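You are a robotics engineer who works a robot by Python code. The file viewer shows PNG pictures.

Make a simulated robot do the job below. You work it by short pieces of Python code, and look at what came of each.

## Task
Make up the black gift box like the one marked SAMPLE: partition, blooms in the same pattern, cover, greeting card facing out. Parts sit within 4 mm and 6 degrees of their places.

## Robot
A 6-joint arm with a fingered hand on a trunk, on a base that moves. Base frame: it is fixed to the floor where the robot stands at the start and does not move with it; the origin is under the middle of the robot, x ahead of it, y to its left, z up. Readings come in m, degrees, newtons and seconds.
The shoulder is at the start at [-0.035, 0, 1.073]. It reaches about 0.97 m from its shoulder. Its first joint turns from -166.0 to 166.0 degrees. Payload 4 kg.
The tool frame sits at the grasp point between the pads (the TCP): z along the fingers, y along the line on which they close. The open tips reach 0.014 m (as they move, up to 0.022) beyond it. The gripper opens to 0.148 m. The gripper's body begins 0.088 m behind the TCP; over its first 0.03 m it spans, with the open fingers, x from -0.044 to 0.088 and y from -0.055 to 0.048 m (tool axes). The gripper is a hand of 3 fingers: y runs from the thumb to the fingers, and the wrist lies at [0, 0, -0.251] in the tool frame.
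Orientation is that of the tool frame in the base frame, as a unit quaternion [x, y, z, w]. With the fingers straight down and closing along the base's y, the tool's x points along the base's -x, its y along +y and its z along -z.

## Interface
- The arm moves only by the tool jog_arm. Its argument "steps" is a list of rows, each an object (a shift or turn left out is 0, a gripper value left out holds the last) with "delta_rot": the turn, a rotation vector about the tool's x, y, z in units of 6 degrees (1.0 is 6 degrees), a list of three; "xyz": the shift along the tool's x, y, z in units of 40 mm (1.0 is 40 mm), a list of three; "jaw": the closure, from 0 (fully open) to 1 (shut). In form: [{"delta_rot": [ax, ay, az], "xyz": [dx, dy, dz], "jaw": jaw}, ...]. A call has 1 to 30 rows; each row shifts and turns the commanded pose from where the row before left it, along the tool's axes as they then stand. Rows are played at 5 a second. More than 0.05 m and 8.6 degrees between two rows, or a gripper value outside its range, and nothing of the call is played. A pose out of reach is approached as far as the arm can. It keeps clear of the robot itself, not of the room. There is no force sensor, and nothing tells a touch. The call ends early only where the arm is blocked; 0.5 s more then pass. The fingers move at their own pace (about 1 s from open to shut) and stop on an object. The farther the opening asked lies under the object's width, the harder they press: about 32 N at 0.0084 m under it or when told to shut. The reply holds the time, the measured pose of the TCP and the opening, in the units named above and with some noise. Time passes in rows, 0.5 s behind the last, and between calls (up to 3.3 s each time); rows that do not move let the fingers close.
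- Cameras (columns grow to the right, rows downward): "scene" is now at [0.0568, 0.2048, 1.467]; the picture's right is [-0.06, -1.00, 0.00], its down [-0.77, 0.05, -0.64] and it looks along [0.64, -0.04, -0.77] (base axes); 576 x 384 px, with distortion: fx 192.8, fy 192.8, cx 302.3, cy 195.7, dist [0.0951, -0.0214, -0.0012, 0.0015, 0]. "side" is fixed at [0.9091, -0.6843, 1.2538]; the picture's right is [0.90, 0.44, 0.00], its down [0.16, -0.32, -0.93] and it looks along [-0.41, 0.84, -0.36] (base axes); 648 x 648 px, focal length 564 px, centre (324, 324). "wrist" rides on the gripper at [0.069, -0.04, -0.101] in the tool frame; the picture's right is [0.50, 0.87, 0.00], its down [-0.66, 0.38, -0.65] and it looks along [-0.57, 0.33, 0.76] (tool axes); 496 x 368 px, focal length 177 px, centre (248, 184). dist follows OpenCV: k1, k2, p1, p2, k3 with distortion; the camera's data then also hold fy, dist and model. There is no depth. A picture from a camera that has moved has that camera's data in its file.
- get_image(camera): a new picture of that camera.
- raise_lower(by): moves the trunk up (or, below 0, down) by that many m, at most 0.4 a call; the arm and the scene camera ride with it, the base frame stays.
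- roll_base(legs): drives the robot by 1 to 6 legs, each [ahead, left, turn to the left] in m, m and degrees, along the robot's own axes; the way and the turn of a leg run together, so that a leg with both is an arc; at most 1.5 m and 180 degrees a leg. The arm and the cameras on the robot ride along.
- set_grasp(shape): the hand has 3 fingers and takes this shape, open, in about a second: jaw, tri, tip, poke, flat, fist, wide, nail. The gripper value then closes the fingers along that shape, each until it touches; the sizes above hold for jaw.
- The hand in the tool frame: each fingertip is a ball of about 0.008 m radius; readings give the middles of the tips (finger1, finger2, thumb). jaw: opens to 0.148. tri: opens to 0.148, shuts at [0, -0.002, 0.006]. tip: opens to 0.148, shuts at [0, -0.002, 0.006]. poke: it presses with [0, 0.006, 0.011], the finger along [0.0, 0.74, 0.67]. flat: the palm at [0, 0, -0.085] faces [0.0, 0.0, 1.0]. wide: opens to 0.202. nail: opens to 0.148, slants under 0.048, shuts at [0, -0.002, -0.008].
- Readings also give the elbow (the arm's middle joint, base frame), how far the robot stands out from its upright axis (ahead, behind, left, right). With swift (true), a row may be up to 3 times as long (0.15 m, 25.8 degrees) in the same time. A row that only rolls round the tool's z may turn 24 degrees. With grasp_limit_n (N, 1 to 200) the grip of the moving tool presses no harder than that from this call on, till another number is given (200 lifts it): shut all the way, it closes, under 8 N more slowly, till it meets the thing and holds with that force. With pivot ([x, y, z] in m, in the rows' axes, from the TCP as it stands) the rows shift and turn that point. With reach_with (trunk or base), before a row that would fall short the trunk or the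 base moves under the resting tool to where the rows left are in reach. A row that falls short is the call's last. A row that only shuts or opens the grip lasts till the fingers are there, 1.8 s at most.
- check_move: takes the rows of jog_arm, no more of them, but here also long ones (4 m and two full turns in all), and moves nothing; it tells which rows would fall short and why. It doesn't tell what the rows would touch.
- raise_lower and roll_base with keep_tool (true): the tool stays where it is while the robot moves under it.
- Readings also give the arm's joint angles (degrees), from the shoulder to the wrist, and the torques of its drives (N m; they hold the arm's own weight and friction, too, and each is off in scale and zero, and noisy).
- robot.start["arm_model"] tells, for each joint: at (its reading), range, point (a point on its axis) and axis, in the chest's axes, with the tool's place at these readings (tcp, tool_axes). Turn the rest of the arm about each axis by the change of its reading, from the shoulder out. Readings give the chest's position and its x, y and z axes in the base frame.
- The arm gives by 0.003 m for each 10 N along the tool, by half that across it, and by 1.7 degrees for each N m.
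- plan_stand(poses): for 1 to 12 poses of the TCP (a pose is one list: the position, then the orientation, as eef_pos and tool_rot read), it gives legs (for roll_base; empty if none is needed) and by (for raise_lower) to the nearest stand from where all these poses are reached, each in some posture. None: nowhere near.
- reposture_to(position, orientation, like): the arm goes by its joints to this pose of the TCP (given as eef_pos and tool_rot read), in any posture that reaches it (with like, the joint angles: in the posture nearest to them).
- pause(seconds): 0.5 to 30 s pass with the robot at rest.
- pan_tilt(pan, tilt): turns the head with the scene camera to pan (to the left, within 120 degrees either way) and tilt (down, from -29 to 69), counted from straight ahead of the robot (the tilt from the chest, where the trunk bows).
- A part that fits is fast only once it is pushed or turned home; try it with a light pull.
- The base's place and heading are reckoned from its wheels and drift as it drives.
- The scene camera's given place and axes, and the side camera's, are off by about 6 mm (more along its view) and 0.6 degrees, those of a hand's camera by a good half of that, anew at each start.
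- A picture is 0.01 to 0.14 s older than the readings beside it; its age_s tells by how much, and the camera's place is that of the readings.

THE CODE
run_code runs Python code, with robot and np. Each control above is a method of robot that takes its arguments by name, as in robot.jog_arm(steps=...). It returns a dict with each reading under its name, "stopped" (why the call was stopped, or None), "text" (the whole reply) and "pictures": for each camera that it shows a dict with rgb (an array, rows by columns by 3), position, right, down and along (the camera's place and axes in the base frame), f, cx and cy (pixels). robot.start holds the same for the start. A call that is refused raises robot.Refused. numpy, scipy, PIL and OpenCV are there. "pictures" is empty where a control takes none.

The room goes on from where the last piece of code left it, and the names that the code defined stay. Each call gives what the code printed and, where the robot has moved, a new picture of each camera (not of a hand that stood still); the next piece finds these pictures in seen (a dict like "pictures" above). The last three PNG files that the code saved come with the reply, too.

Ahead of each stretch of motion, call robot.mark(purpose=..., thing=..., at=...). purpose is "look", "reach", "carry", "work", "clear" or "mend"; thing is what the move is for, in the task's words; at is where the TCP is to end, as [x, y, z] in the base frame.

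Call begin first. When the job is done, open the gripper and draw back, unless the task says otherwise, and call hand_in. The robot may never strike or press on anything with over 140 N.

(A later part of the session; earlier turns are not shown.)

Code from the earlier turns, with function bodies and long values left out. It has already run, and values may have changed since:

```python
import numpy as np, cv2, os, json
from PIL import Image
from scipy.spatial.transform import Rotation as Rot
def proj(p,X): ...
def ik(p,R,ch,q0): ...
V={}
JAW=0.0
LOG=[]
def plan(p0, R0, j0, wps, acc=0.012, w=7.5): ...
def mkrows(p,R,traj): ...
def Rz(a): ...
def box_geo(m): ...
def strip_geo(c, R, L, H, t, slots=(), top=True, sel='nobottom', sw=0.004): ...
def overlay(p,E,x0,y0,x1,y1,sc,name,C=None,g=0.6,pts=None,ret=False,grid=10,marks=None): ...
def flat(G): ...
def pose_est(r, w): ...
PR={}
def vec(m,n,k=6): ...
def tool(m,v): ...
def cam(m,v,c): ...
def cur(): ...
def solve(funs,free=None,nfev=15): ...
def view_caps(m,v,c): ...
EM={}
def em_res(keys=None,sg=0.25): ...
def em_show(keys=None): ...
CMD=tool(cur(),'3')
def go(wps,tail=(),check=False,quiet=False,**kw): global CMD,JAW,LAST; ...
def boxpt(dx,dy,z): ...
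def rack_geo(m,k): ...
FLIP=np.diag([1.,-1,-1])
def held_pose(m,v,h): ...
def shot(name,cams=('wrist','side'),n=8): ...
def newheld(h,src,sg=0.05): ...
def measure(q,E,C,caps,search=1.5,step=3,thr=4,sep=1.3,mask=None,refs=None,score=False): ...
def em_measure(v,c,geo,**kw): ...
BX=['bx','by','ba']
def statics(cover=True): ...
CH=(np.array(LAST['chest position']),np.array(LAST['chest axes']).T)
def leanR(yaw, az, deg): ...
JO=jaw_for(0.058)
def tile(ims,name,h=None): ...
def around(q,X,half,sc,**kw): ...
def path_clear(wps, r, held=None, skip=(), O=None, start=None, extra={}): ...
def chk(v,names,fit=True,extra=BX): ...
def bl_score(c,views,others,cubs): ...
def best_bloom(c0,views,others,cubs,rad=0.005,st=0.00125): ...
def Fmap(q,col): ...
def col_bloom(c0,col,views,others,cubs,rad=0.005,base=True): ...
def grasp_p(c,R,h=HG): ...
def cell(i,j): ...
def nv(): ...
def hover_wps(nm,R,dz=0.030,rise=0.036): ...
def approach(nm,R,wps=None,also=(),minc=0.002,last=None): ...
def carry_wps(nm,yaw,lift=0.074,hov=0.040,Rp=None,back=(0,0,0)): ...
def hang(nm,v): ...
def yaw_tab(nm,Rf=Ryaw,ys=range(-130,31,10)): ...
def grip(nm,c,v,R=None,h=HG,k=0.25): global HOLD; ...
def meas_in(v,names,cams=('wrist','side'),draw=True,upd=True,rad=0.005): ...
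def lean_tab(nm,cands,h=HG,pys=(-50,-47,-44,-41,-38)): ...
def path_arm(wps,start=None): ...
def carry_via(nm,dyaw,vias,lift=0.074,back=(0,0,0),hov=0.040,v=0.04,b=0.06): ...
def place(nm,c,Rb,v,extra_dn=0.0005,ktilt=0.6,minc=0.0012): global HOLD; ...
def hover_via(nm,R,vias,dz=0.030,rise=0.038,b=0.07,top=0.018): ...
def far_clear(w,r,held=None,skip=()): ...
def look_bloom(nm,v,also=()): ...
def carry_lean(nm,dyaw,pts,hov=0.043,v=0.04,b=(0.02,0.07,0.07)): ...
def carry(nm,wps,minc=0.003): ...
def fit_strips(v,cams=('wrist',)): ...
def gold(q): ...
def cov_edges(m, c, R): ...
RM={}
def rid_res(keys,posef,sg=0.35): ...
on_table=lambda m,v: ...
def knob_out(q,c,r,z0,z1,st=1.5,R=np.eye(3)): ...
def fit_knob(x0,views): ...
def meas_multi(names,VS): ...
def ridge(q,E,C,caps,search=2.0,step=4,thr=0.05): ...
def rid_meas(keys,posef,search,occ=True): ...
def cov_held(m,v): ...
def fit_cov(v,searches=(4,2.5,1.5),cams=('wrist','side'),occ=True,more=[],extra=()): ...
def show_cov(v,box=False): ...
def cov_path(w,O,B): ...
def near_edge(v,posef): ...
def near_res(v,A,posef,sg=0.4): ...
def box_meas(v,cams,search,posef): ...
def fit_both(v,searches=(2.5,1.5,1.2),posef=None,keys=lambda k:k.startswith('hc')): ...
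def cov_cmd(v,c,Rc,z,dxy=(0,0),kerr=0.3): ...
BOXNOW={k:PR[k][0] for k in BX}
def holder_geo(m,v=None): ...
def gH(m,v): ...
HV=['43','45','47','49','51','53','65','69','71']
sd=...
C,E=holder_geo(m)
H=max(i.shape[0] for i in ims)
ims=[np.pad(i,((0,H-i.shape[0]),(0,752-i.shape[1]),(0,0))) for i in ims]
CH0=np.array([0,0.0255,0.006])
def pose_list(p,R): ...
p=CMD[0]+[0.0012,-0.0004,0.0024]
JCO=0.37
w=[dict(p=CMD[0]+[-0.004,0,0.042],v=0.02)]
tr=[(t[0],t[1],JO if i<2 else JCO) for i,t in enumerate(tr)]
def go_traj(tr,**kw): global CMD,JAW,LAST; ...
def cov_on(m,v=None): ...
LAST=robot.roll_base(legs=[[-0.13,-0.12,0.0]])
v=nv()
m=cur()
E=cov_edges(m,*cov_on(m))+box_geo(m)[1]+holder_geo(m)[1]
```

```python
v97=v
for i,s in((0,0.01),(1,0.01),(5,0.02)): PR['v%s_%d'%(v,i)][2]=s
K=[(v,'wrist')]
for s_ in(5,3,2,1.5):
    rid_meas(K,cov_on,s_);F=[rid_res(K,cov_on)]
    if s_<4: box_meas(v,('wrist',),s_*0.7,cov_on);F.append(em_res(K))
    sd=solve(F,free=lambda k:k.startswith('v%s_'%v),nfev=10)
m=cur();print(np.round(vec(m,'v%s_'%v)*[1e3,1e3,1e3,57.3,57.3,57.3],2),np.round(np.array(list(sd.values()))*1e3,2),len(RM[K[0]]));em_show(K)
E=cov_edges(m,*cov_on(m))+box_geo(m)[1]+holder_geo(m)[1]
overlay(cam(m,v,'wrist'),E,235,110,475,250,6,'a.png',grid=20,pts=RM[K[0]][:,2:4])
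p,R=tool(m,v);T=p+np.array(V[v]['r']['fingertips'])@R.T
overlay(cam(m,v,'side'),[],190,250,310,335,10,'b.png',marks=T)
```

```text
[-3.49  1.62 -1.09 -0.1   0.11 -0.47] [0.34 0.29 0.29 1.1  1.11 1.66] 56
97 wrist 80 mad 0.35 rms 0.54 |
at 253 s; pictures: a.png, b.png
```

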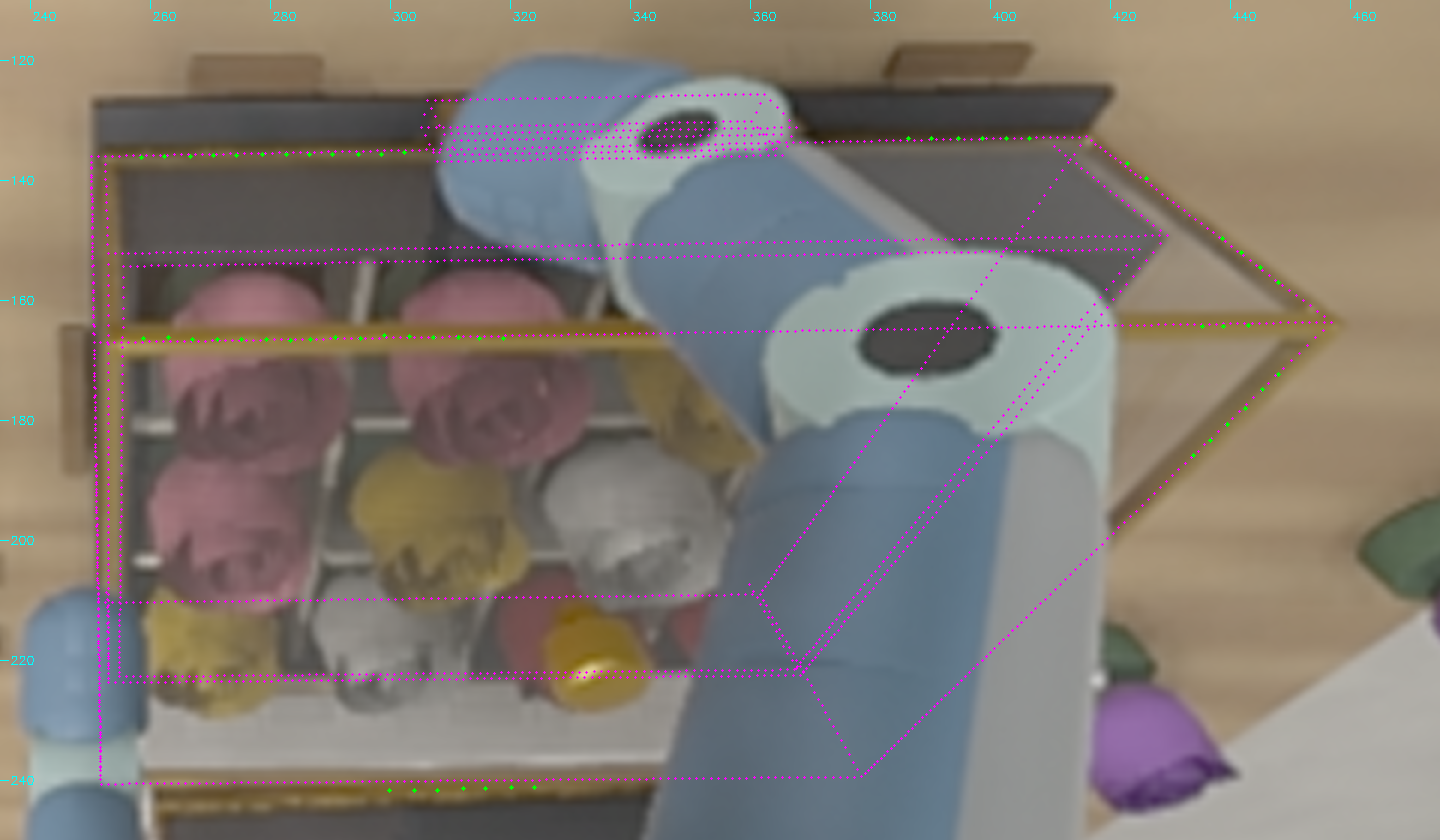

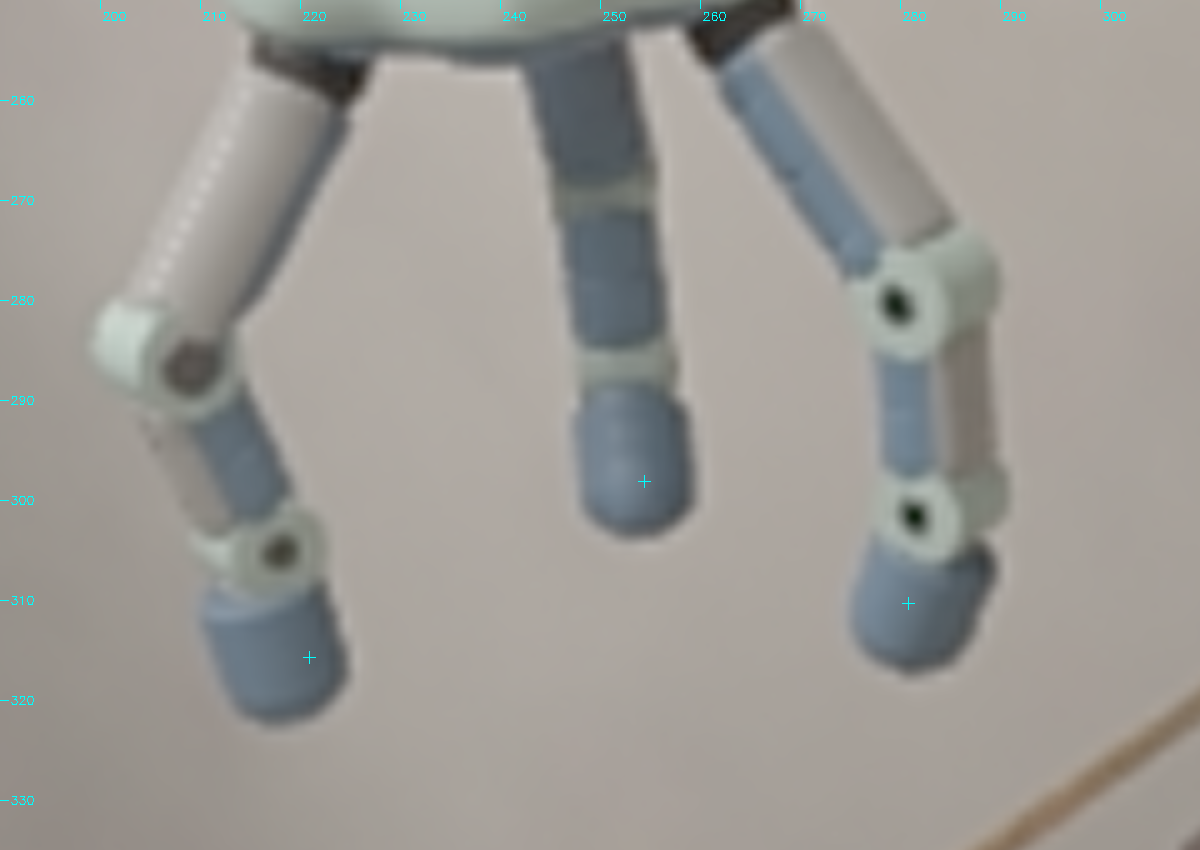

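```python
if '_pose_est0' not in globals(): _pose_est0=pose_est
OD2=dict(t=np.array([-0.0043,0.0004,0]),a=np.radians(-0.35),p0=np.array([0.42,0.035,0]))
def od2(p,R): Q=Rz(OD2['a']);return Q@(p-OD2['p0'])+OD2['p0']+OD2['t'],Q@R
def pose_est(r,w): return od2(*_pose_est0(r,w))
def odo(m,v,p,R):
    if v!='0': return p,R
    Q=Rz(m['O2']);return Q@(p-[.55,.1,0])+[.55+m['O0'],.1+m['O1'],0],Q@R
old=LOG[-1];dp=old[1]-old[3][0];dRr=old[2]@old[3][1].T
pn,Rn=pose_est(V[v97]['r'],V[v97]['wrist']);CMD=(pn-dp,dRr.T@Rn);print(CMD)
CH=od2(np.array(V[v97]['r']['chest position']),np.array(V[v97]['r']['chest axes']).T)
m=cur();TIP=np.array([0.001,0.0237,0.006])
for dg in(14,17,20,23):
    Rp=leanR(-90,180,dg);pp=boxpt(-0.0959-0.003,0,0.859)-Rp@TIP;Rk=leanR(-90,180,dg-2);pk=np.array([0.4821-0.0023,-0.1729,0.8535])-Rk@TIP
    print(dg,[(np.round(q,0),round(float(e),3)) for q,e in(ik(pp,Rp,CH,[0,0,0,130,0,30,0]),ik(pp+[-0.006,0,0.035],Rp,CH,[0,0,0,130,0,30,0]),ik(pk,Rk,CH,[30,10,0,120,20,30,-50]))])
```

```text
(array([0.4165, 0.0367, 0.9498]), array([[-0.8566,  0.5101,  0.0773],
       [ 0.5122,  0.8588,  0.0076],
       [-0.0625,  0.0461, -0.997 ]]))
14 [(array([ -4.,  10.,   0., 139., -13.,   7.,  17.]), 0.0), (array([ -5.,   4.,   0., 139.,  -8.,  13.,  11.]), 0.0), (array([ 40.,  27.,   0., 110.,  29.,  29., -65.]), 0.0)]
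17 [(array([ -5.,  10.,   0., 141., -45.,   3.,  48.]), 0.0), (array([ -5.,   3.,   0., 142., -13.,   9.,  17.]), 0.0), (array([ 41.,  27.,   0., 112.,  37.,  27., -73.]), 0.0)]
20 [(array([ -5.,  10.,   0., 144.,  33.,  -4., -29.]), 0.0), (array([ -5.,   3.,   0., 144., -34.,   4.,  37.]), 0.0), (array([ 42.,  27.,   0., 114.,  47.,  26., -83.]), 0.0)]
23 [(array([ -5.,  10.,   0., 146.,  16.,  -9., -12.]), 0.0), (array([  -5.,    3.,    0.,  146., -125.,    3.,  129.]), 0.0), (array([ 43.,  27.,   0., 116.,  57.,  25., -94.]), 0.0)]
at 253 s; pictures: none, as the robot has not moved
```

```python
Rk=leanR(-90+0.5,180.5,13);OFFS=0.003
pk=np.array([m['kx']-OFFS,m['ky'],0.8535])-Rk@TIP;hk=pk+[-0.002,0,0.028]
w=[dict(p=hk+[-0.002,0.004,0.02],R=Rk,v=0.04,b=0.014),dict(p=hk,v=0.016)]
go(w,check=True);print(path_clear(w,0.054,O={'card':statics()['card'],'cov':(boxpt(0,0,0.852),np.eye(3),np.array([0.09,0.118,0.036]))}))
robot.mark(purpose='reach',thing='greeting card',at=pk.tolist())
go(w);v=nv();shot(v);v98=v
m=cur();C,E=rack_geo(m,'k')
tile([around(cam(m,v,'wrist'),np.array([m['kx'],m['ky'],0.84]),90,4.5,E=E),around(cam(m,v,'side'),np.array([m['kx'],m['ky'],0.85]),58,7,E=E)],'a.png')
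```

```text
13 every row is in reach
fingertips at the last pose, as now bent (base frame): [[0.483, -0.128, 0.883], [0.484, -0.222, 0.883], [0.404, -0.176, 0.864]]
(13, (np.float64(0.0155), 'card', 12), (9, None, None))
13 rows t 255.8 tcp [ 0.4502 -0.1759  0.8818] err [-2.5 -1.8 -0.2] rerr [-0.11 -0.15 -0.26] jaw 0.37 w 0.0922 [[0.048, 0.0268, 0.0059], [-0.047, 0.0273, 0.006], [0.0002, -0.0548, 0.0061]] q [41.4, 23.5, 0.0, 111.0, 29.6, 31.4, -65.8] tq [2.64, -16.84, 0.19, -5.6, 0.21, -0.23, -0.02]
at 256 s; pictures: scene, wrist, side, a.png
```

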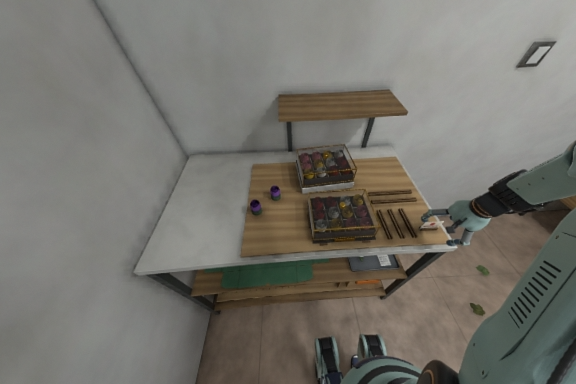

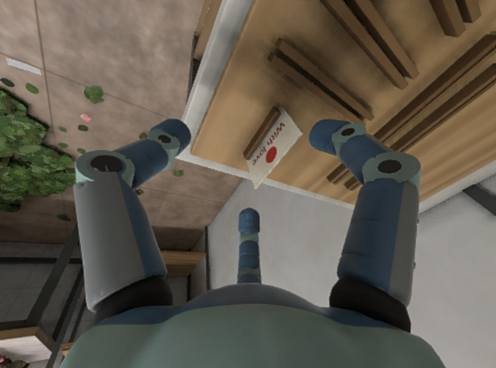

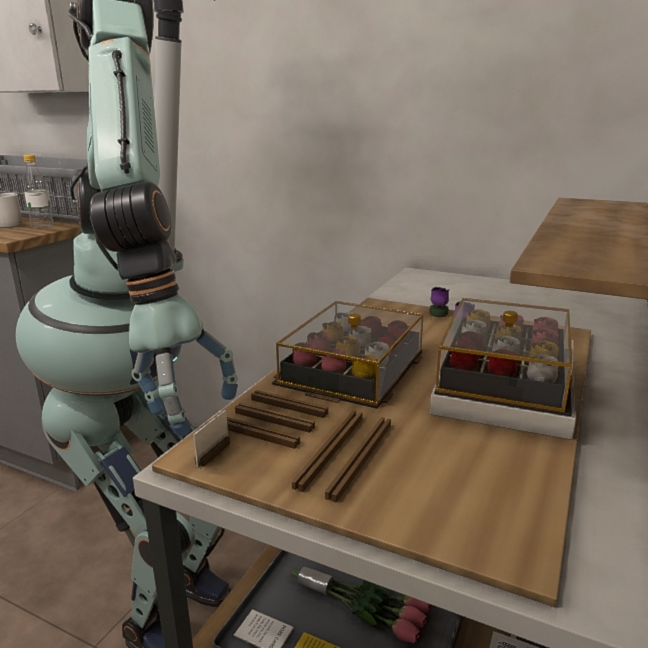

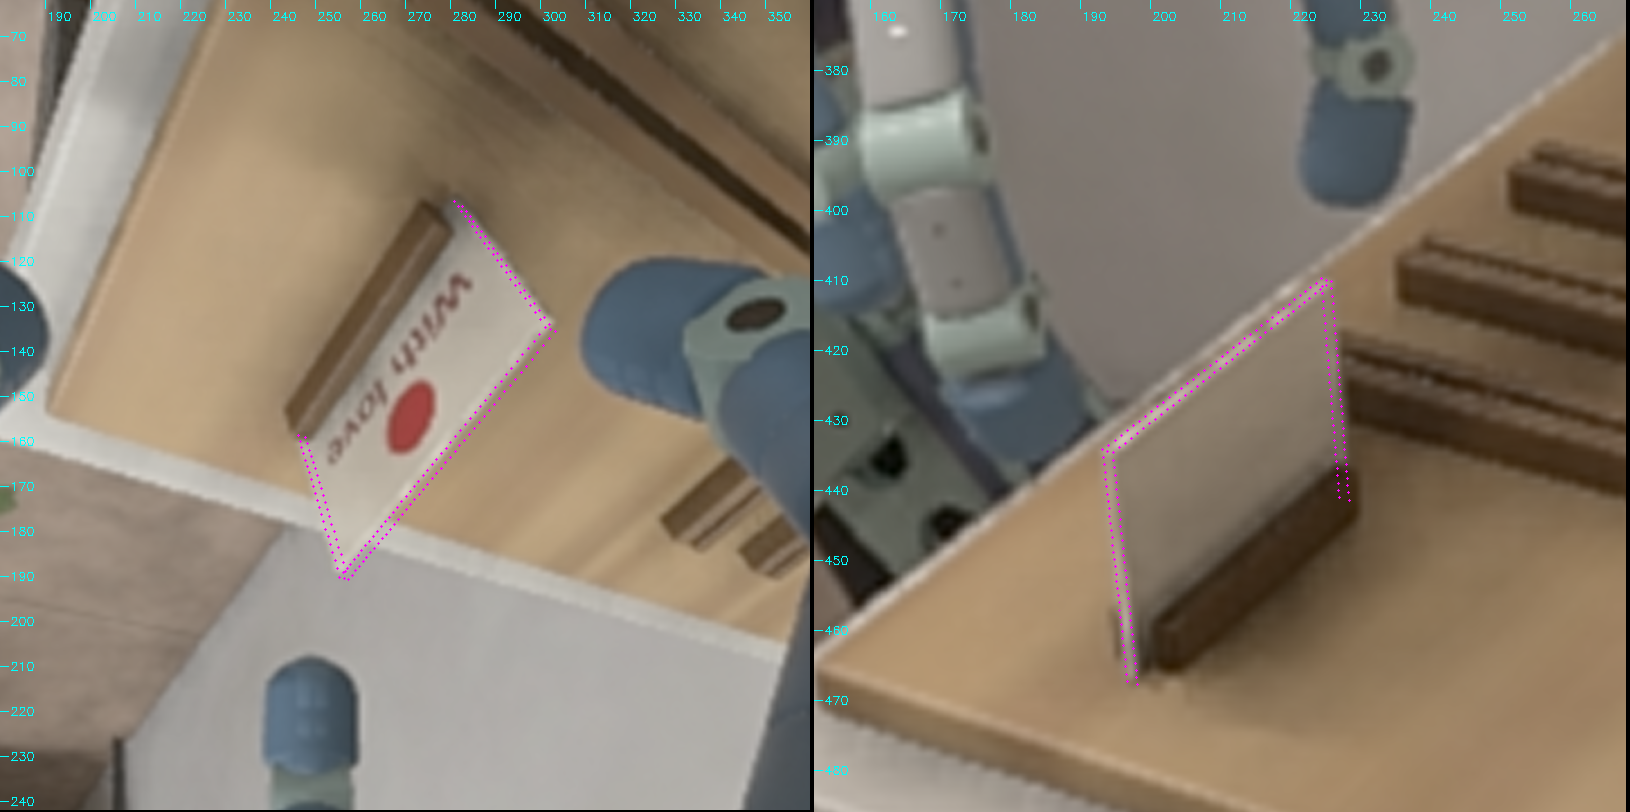

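```python
print(FLIP)
m=cur();print({k:(round(m[k],4),PR[k][2]) for k in ['kx','ky','ka','kh','kl','kt','zb']})
print(v98, vec(m,'v98_'))
C,E=rack_geo(m,'k')
q=cam(m,'98','wrist');Image.fromarray(np.clip(cv2.resize(q['rgb'],None,fx=2,fy=2,interpolation=cv2.INTER_CUBIC),0,255).astype(np.uint8)).save('w.png')
kc=np.array([m['kx'],m['ky'],0.845])
a=around(q,kc,55,8,E=E);b=around(cam(m,'98','side'),kc,55,8,E=E)
Image.fromarray(np.hstack([a,b])).save('o.png')
```

```text
[[ 1.  0.  0.]
 [ 0. -1.  0.]
 [ 0.  0. -1.]]
{'kx': (np.float64(0.4821), 0.02), 'ky': (np.float64(-0.1729), 0.02), 'ka': (np.float64(0.01), 0.02), 'kh': (np.float64(0.0498), 0.02), 'kl': (np.float64(0.0679), 0.02), 'kt': (np.float64(0.0023), 0.0005), 'zb': (np.float64(0.8103), 0.02)}
98 [0. 0. 0. 0. 0. 0.]
at 256 s; pictures: w.png, o.png
```

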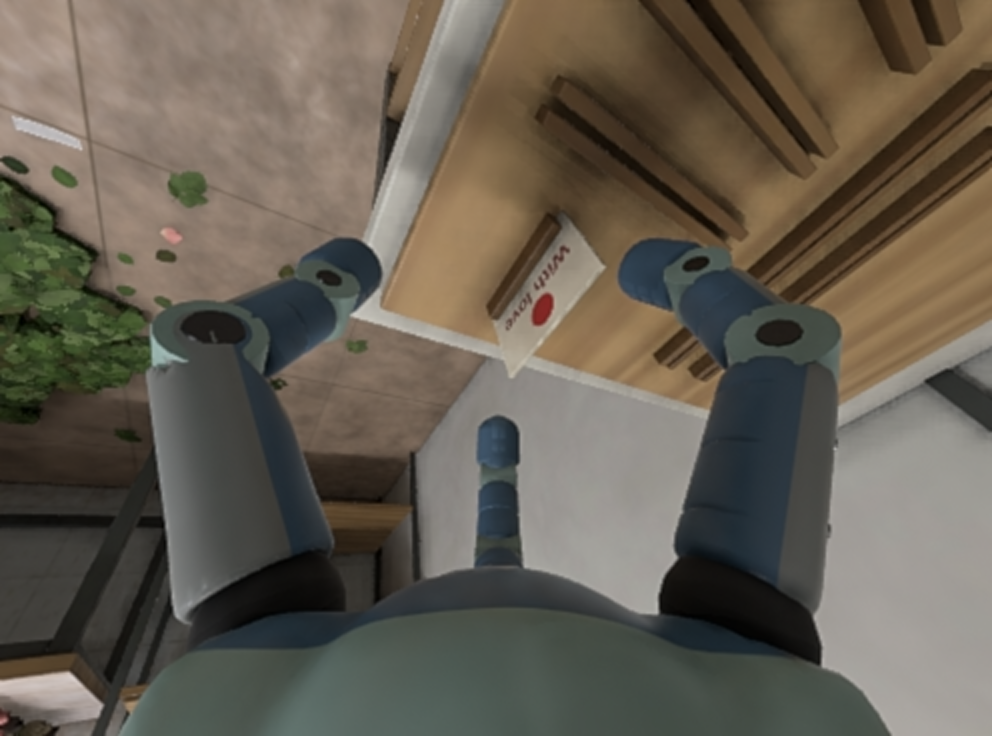

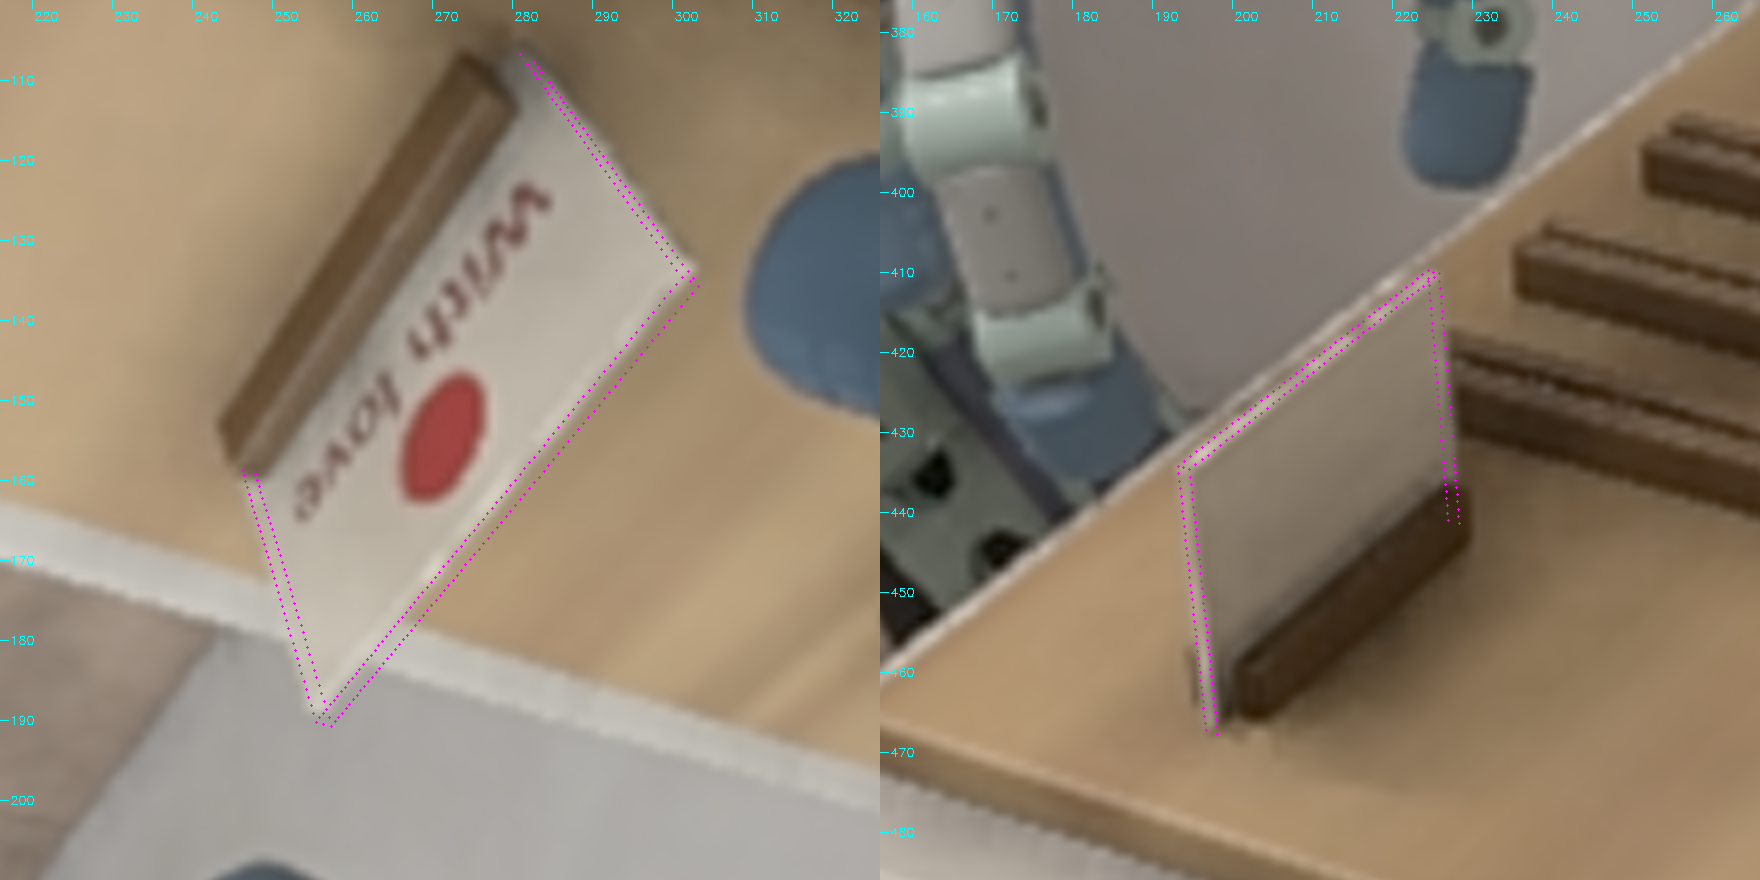

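```python
m=cur();p,R=tool(m,'98')
ck=np.array([m['kx'],m['ky'],m['zb']+m['kh']]);Rc=Rz(m['ka']+np.pi/2)
print([k for k in PR if k.startswith('hk') or k.startswith('kk')])
src=np.r_[R.T@(ck-p),Rot.from_matrix(R.T@Rc@FLIP.T).as_rotvec()]
newheld('kk',src,0.02)
def gK(m,v):
    c,R=held_pose(m,v,'kk');C,E=strip_geo(c,R,m['kl'],m['kh'],m['kt'],sel='nobottom')
    # the rails of the rack hide the lowest 12 mm
    rail=[(c-R[:,2]*(m['kh']-0.006)+R[:,1]*s*0.005,R,np.array([0.031,0.0035,0.007])) for s in(-1,1)]
    return {'box':(C+rail,E)}
def fitK(v,geo,h,cams=('wrist','side'),searches=(2.0,1.5,1.0),extra=(),sep=1.3):
    for s_ in searches:
        for c in cams: em_measure(v,c,geo,search=s_,step=2,thr=3,sep=sep)
        sd=solve([em_res([(v,c) for c in cams])],free=lambda k:k.startswith(h) or k.startswith('v%s_'%v) or k in extra,nfev=10)
    em_show([(v,c) for c in cams]);m=cur();c,R=held_pose(m,v,h)
    print('in hand',np.round(vec(m,h)*[1e3,1e3,1e3,57.3,57.3,57.3],2),'sd',np.round([sd[h+str(i)]*(1000 if i<3 else 57.3) for i in range(6)],2),'dv',np.round(vec(m,'v%s_'%v)*1000,1))
    print('top mid',c,'euler(len,thick,yaw)',np.round(Rot.from_matrix(Rz(np.pi/2).T@R).as_euler('xyz',degrees=True),2));return c,R
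c_,R_=fitK('98',gK,'kk',sep=0.8)
m=cur();C,E=flat(gK(m,'98'))
a=around(cam(m,'98','wrist'),kc,55,8,E=E,C=C,pts=EM[('98','wrist')][1][:,2:4]);b=around(cam(m,'98','side'),kc,55,8,E=E,C=C,pts=EM[('98','side')][1][:,2:4])
Image.fromarray(np.hstack([a,b])).save('o.png')
print(V['98']['r']['fingertips'])
```

```text
['hk0', 'hk1', 'hk2', 'hk3', 'hk4', 'hk5']
98 wrist 66 mad 0.11 rms 0.25 | 98 side 78 mad 0.15 rms 0.17 | 
in hand [ 3.07 25.98 28.07 13.39  0.51  0.5 ] sd [0.23 0.21 0.4  0.56 0.37 0.21] dv [ 0.2 -0.1 -0.4  0.   0.   0.1]
top mid [ 0.4821 -0.1728  0.86  ] euler(len,thick,yaw) [ 0.24 -0.46 -0.19]
[[0.048, 0.0268, 0.0059], [-0.047, 0.0273, 0.006], [0.0002, -0.0548, 0.0061]]
at 256 s; pictures: o.png
```

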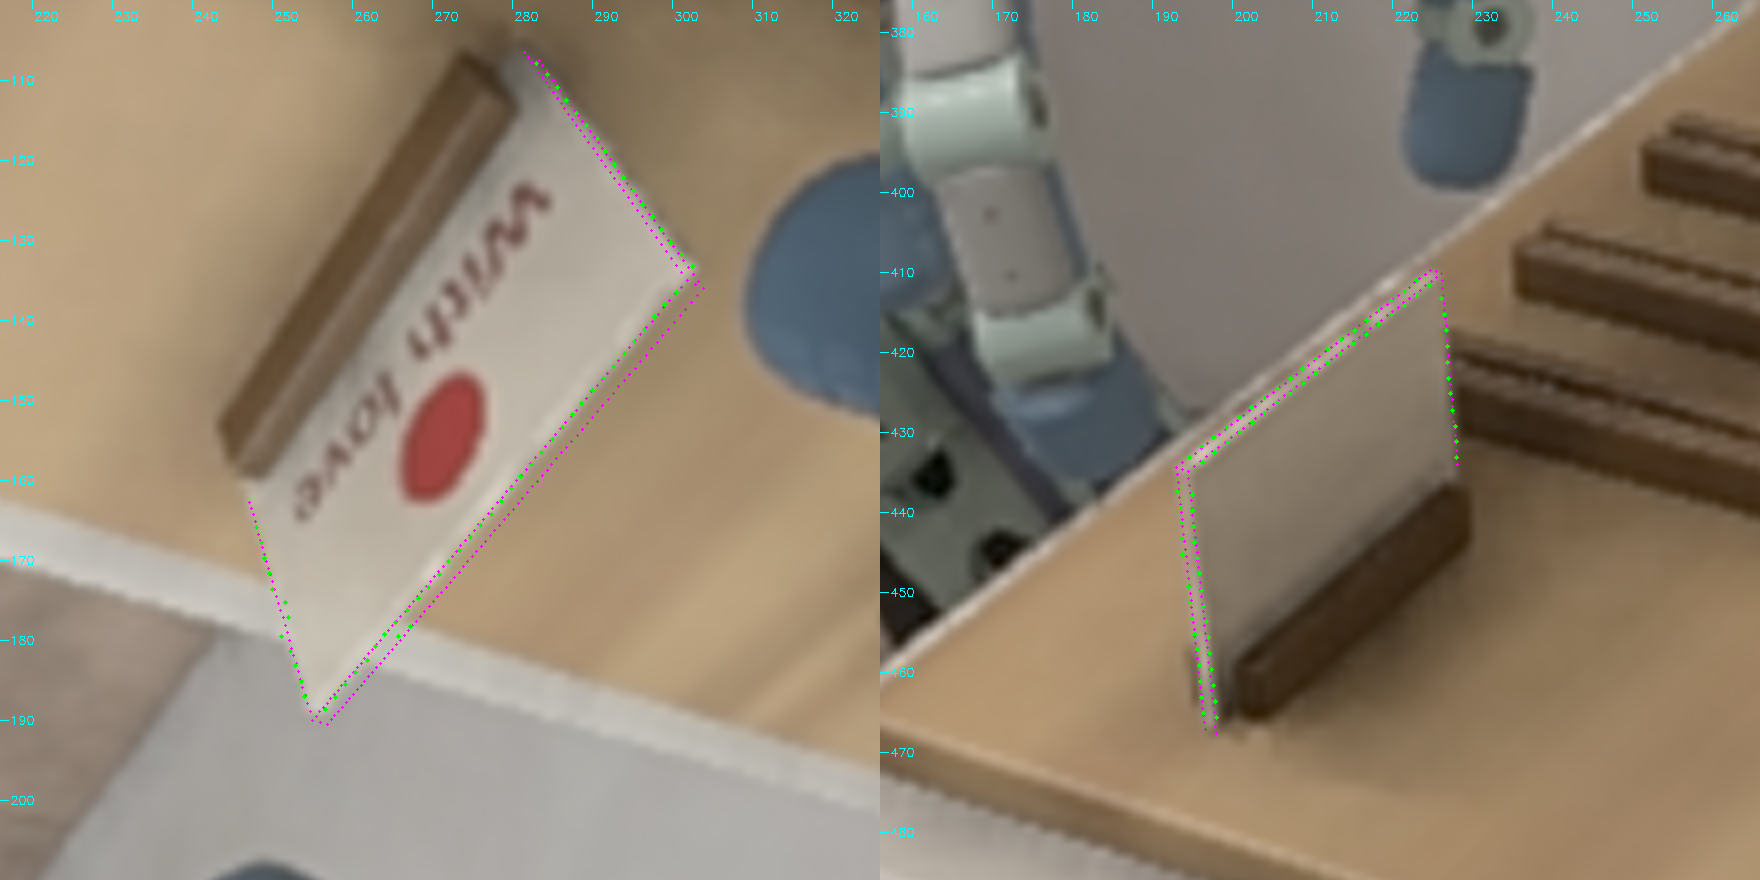

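```python
m=cur();d=vec(m,'kk')[:3]
des=np.array([0.0005,0.0237,0.006])+Rk.T@np.array([0.003,0,0.0065])
mv=Rk@(d-des);print(des,mv)
pg=CMD[0]+mv
robot.mark(purpose='reach',thing='greeting card',at=[float(x) for x in pg])
go([dict(p=CMD[0]+[mv[0]*0.7,mv[1]*0.9,-0.012],R=Rk,v=0.012,b=0.006),dict(p=pg,R=Rk,v=0.009)])
v99=nv();shot(v99,('wrist','side'))
m=cur();p,R=tool(m,v99)
src=np.r_[R.T@(c_-p),Rot.from_matrix(R.T@R_@FLIP.T).as_rotvec()];newheld('kk',src,0.02)
c2,R2=fitK(v99,gK,'kk',sep=0.8)
m=cur();C,E=flat(gK(m,v99))
a=around(cam(m,v99,'wrist'),kc+[0,0,0.005],72,6,E=E,C=C,pts=EM[(v99,'wrist')][1][:,2:4]);b=around(cam(m,v99,'side'),kc+[0,0,0.01],54,8,E=E,C=C,pts=EM[(v99,'side')][1][:,2:4])
Image.fromarray(np.hstack([a,b])).save('o.png')
```

```text
[0.0005 0.0281 0.0003] [ 0.0042  0.0026 -0.0275]
4 rows t 256.9 tcp [ 0.455  -0.1725  0.8542] err [-1.8 -1.  -0.4] rerr [-0.07 -0.11 -0.25] jaw 0.37 w 0.0922 [[0.048, 0.0268, 0.0059], [-0.047, 0.0273, 0.006], [0.0002, -0.0548, 0.0061]] q [40.4, 26.8, 0.0, 111.0, 32.2, 28.3, -68.0] tq [2.5, -18.05, -0.1, -4.59, 0.26, -0.16, -0.09]
99 wrist 60 mad 0.33 rms 0.44 | 99 side 59 mad 0.12 rms 0.15 | 
in hand [ 0.65 27.65  0.95 13.36  0.18  0.24] sd [0.39 0.24 0.37 0.58 0.36 0.22] dv [-0.4 -0.3  0.  -0.1  0.1 -0.1]
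top mid [ 0.4818 -0.1721  0.8595] euler(len,thick,yaw) [ 0.25 -0.13  0.03]
at 257 s; pictures: scene, wrist, side, o.png
```

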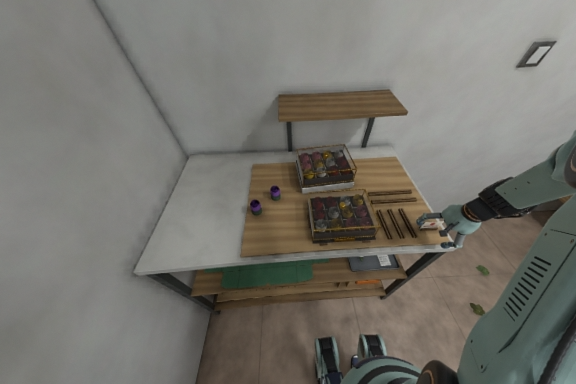

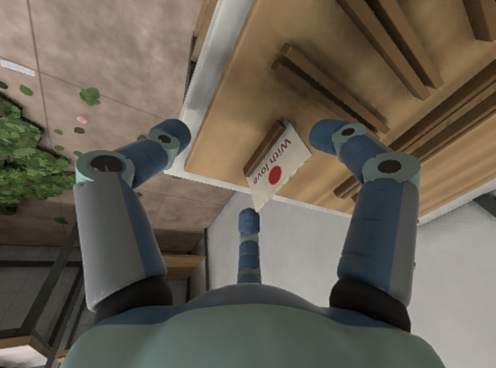

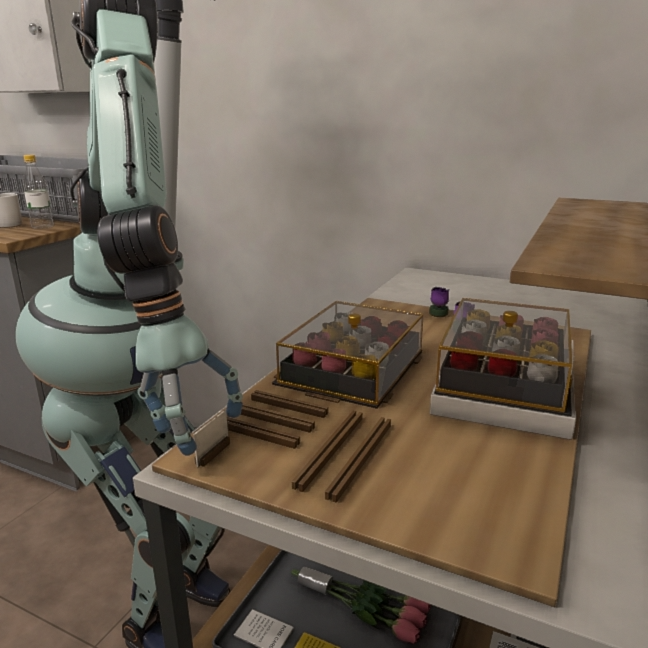

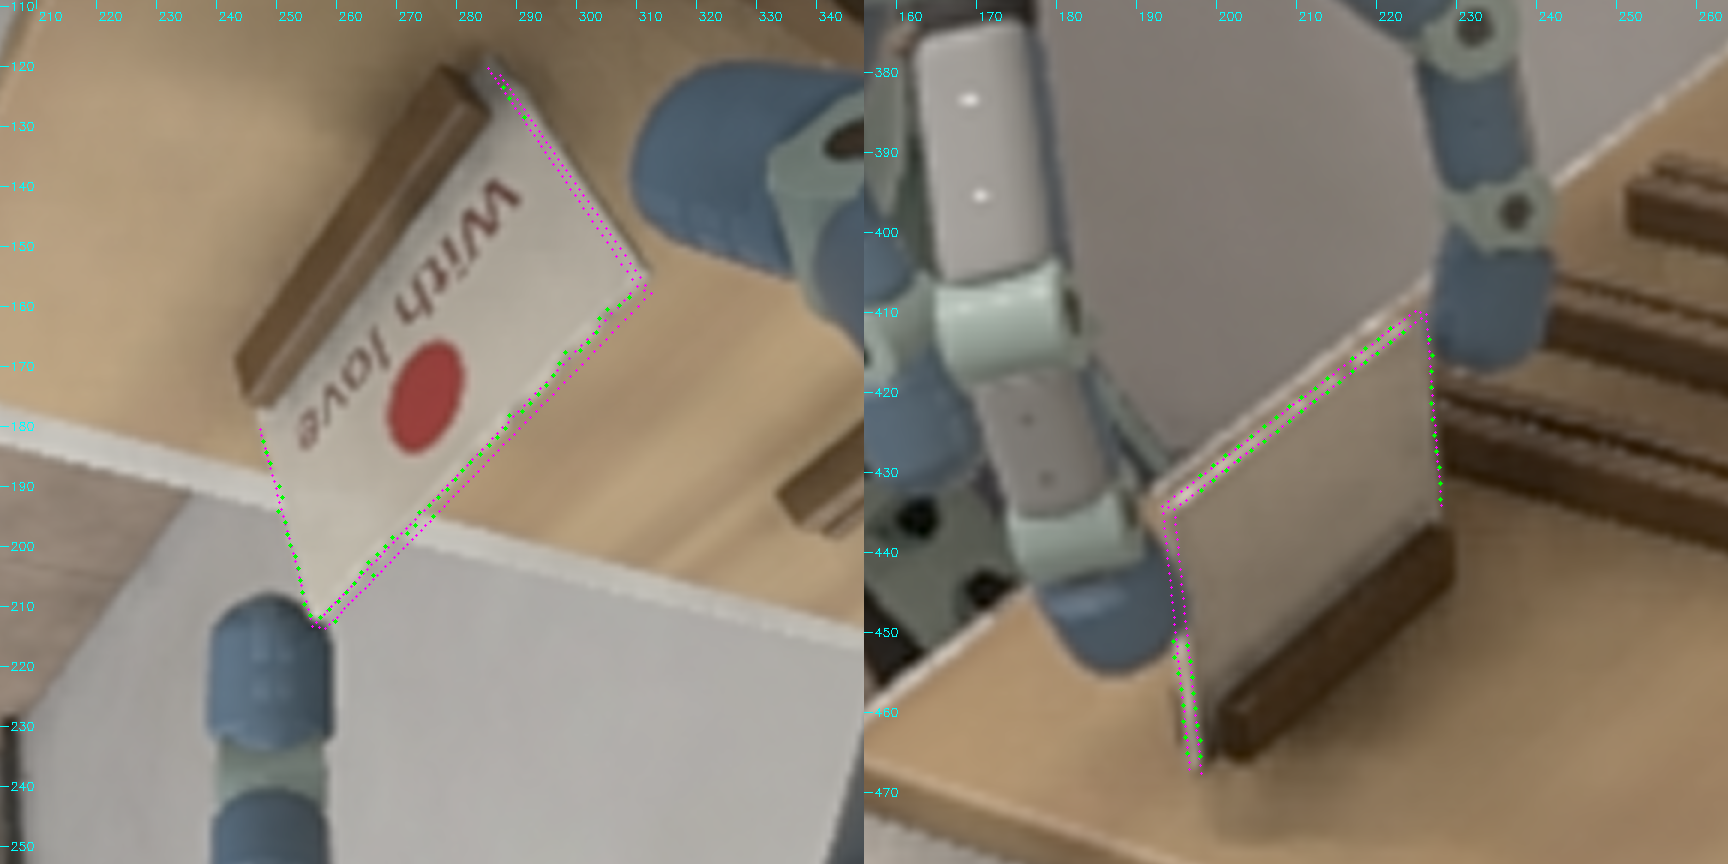

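```python
robot.mark(purpose='reach',thing='greeting card',at=[float(x) for x in CMD[0]])
go([],tail=[0.516],grasp_limit_n=3)
v100=nv();shot(v100,('wrist','side'))
c2,R2=fitK(v100,gK,'kk',sep=0.8,searches=(2.5,2,1.2))
m=cur();C,E=flat(gK(m,v100))
a=around(cam(m,v100,'wrist'),kc+[0,0,0.005],72,6,E=E,C=C,pts=EM[(v100,'wrist')][1][:,2:4]);b=around(cam(m,v100,'side'),kc+[0,0,0.01],54,8,E=E,C=C,pts=EM[(v100,'side')][1][:,2:4])
Image.fromarray(np.hstack([a,b])).save('o.png')
```

```text
1 rows t 257.9 tcp [ 0.4551 -0.1726  0.8543] err [-1.7 -1.  -0.2] rerr [-0.08 -0.12 -0.25] jaw 0.516 w 0.0747 [[0.04, 0.0227, 0.0063], [-0.0401, 0.0229, 0.0063], [0.0002, -0.0437, 0.0061]] q [40.4, 26.8, 0.0, 111.0, 32.2, 28.3, -68.0] tq [2.44, -17.29, 0.07, -4.87, 0.15, 0.03, 0.0]
100 wrist 19 mad 0.47 rms 0.52 | 100 side 41 mad 0.26 rms 0.38 | 
in hand [ 3.14 24.73 -1.39 14.37 -0.39 -1.59] sd [0.47 0.36 0.46 0.78 0.64 0.34] dv [-0.6 -0.7 -0.3 -0.1  0.1  0.1]
top mid [ 0.4783 -0.17    0.861 ] euler(len,thick,yaw) [1.27 0.63 1.8 ]
at 258 s; pictures: scene, wrist, side, o.png
```

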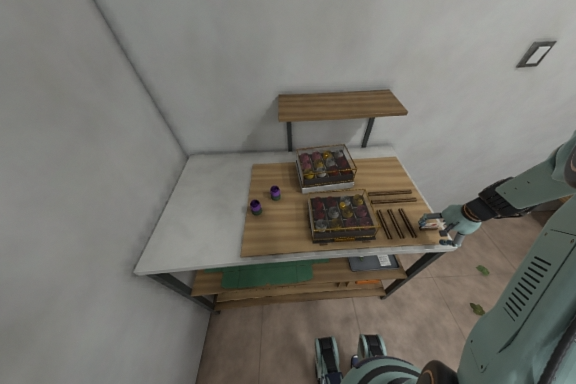

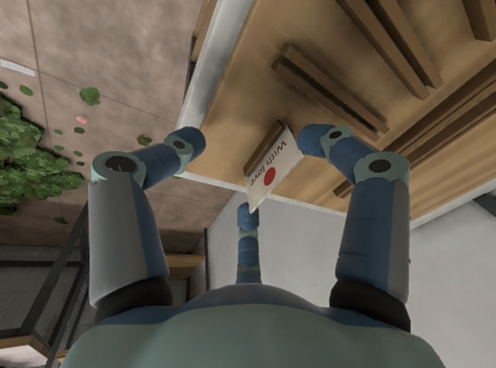

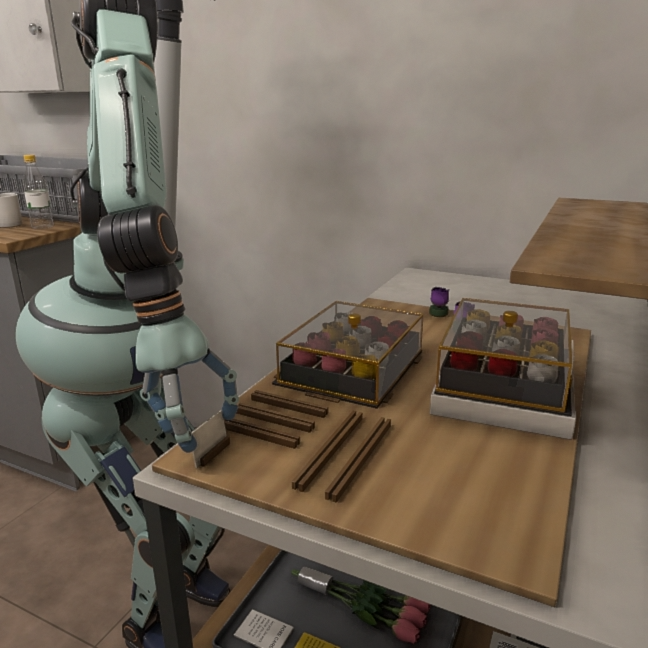

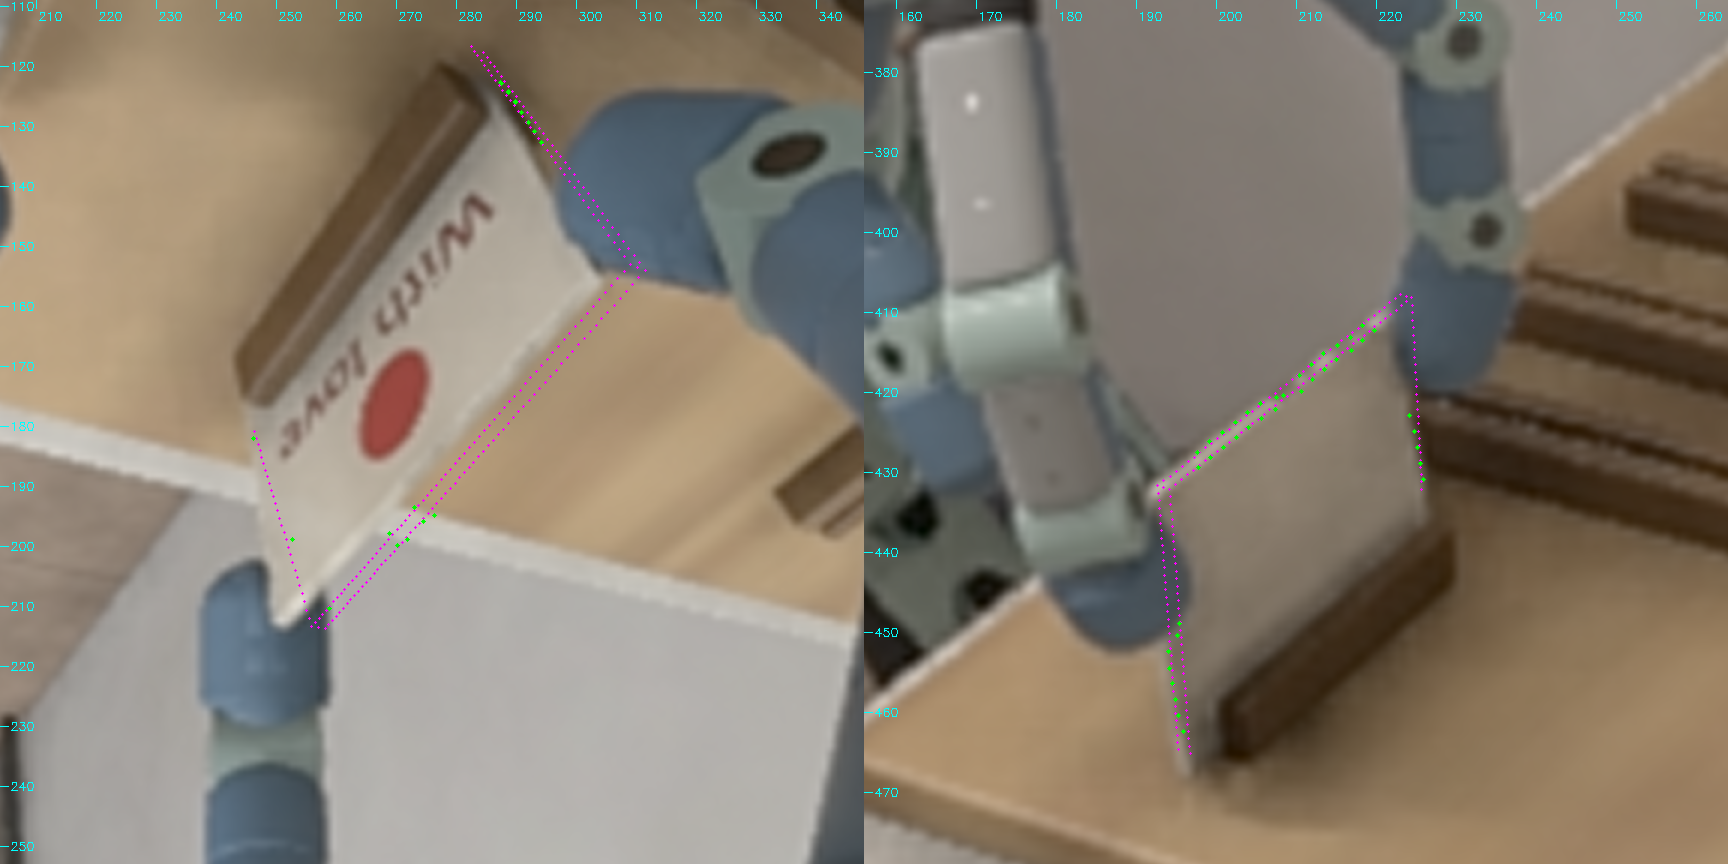

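```python
def dot_px(q):
    im=q['rgb'].astype(float);r=im[...,0]-0.5*(im[...,1]+im[...,2])
    mk=(r>55)&(im[...,1]<100);mk[:,:235]=0;mk[:,315:]=0;mk[:140]=0;mk[230:]=0
    n,lab,st,ce=cv2.connectedComponentsWithStats(mk.astype(np.uint8));i=1+np.argmax(st[1:,4]);M=cv2.dilate((lab==i).astype(np.uint8),np.ones((3,3),np.uint8),iterations=2)>0
    hi=np.percentile(r[lab==i],70);lo=np.percentile(r[M],10);w=np.clip((r-lo)/(hi-lo),0,1)*M;yy,xx=np.mgrid[:r.shape[0],:r.shape[1]]
    return np.array([(w*xx).sum(),(w*yy).sum()])/w.sum()+0.5,w.sum()
def on_face(q,u,c,R,t):
    dvec=q['along']+q['right']*(u[0]-q['cx'])/q['f']+q['down']*(u[1]-q['cy'])/q['f'];o=q['position'];n=R[:,1];s=((c+n*t)-o)@n/(dvec@n);return R.T@(o+s*dvec-c)
m=cur()
for v in ['98','99']:
    q=cam(m,v,'wrist');u,ar=dot_px(q);print(v,u,ar,on_face(q,u,c_,R_,m['kt']/2)*1e3)
print(dot_px(cam(m,v100,'wrist')))
p,R=tool(m,v100)
Ri=R_@Rot.from_euler('x',-5,degrees=True).as_matrix();print(Ri[:,2])
ci=c_+[-0.0045,0,0]
for i in range(6): PR['v100_%d'%i][0]=0
newheld('kk',np.r_[R.T@(ci-p),Rot.from_matrix(R.T@Ri@FLIP.T).as_rotvec()],0.02)
c2,R2=fitK(v100,gK,'kk',sep=0.8,searches=(2.5,2,1.2))
m=cur();C,E=flat(gK(m,v100))
a=around(cam(m,v100,'wrist'),kc+[0,0,0.005],72,6,E=E,C=C,pts=EM[(v100,'wrist')][1][:,2:4]);b=around(cam(m,v100,'side'),kc+[0,0,0.01],54,8,E=E,C=C,pts=EM[(v100,'side')][1][:,2:4])
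Image.fromarray(np.hstack([a,b])).save('o.png')
q=cam(m,v100,'wrist');print(on_face(q,dot_px(q)[0],c2,R2,m['kt']/2)*1e3)
```

```text
98 [271.3927 154.8648] 117.27693144722525 [  0.7121   1.1597 -14.8576]
99 [275.043  175.2869] 164.95656535259303 [  1.6978   1.1597 -15.0386]
(array([269.6563, 176.5176]), np.float64(136.01463012569545))
[-0.083  -0.0077  0.9965]
100 wrist 55 mad 0.19 rms 0.42 | 100 side 45 mad 0.30 rms 0.45 | 
in hand [ 0.09 22.74 -1.04 10.16  0.72 -0.02] sd [0.33 0.24 0.38 0.72 0.39 0.24] dv [-0.1 -0.5 -0.7 -0.1  0.2  0.3]
top mid [ 0.4769 -0.1729  0.8598] euler(len,thick,yaw) [-2.95 -0.63  0.39]
[ -0.385    1.1597 -14.0021]
at 258 s; pictures: o.png
```

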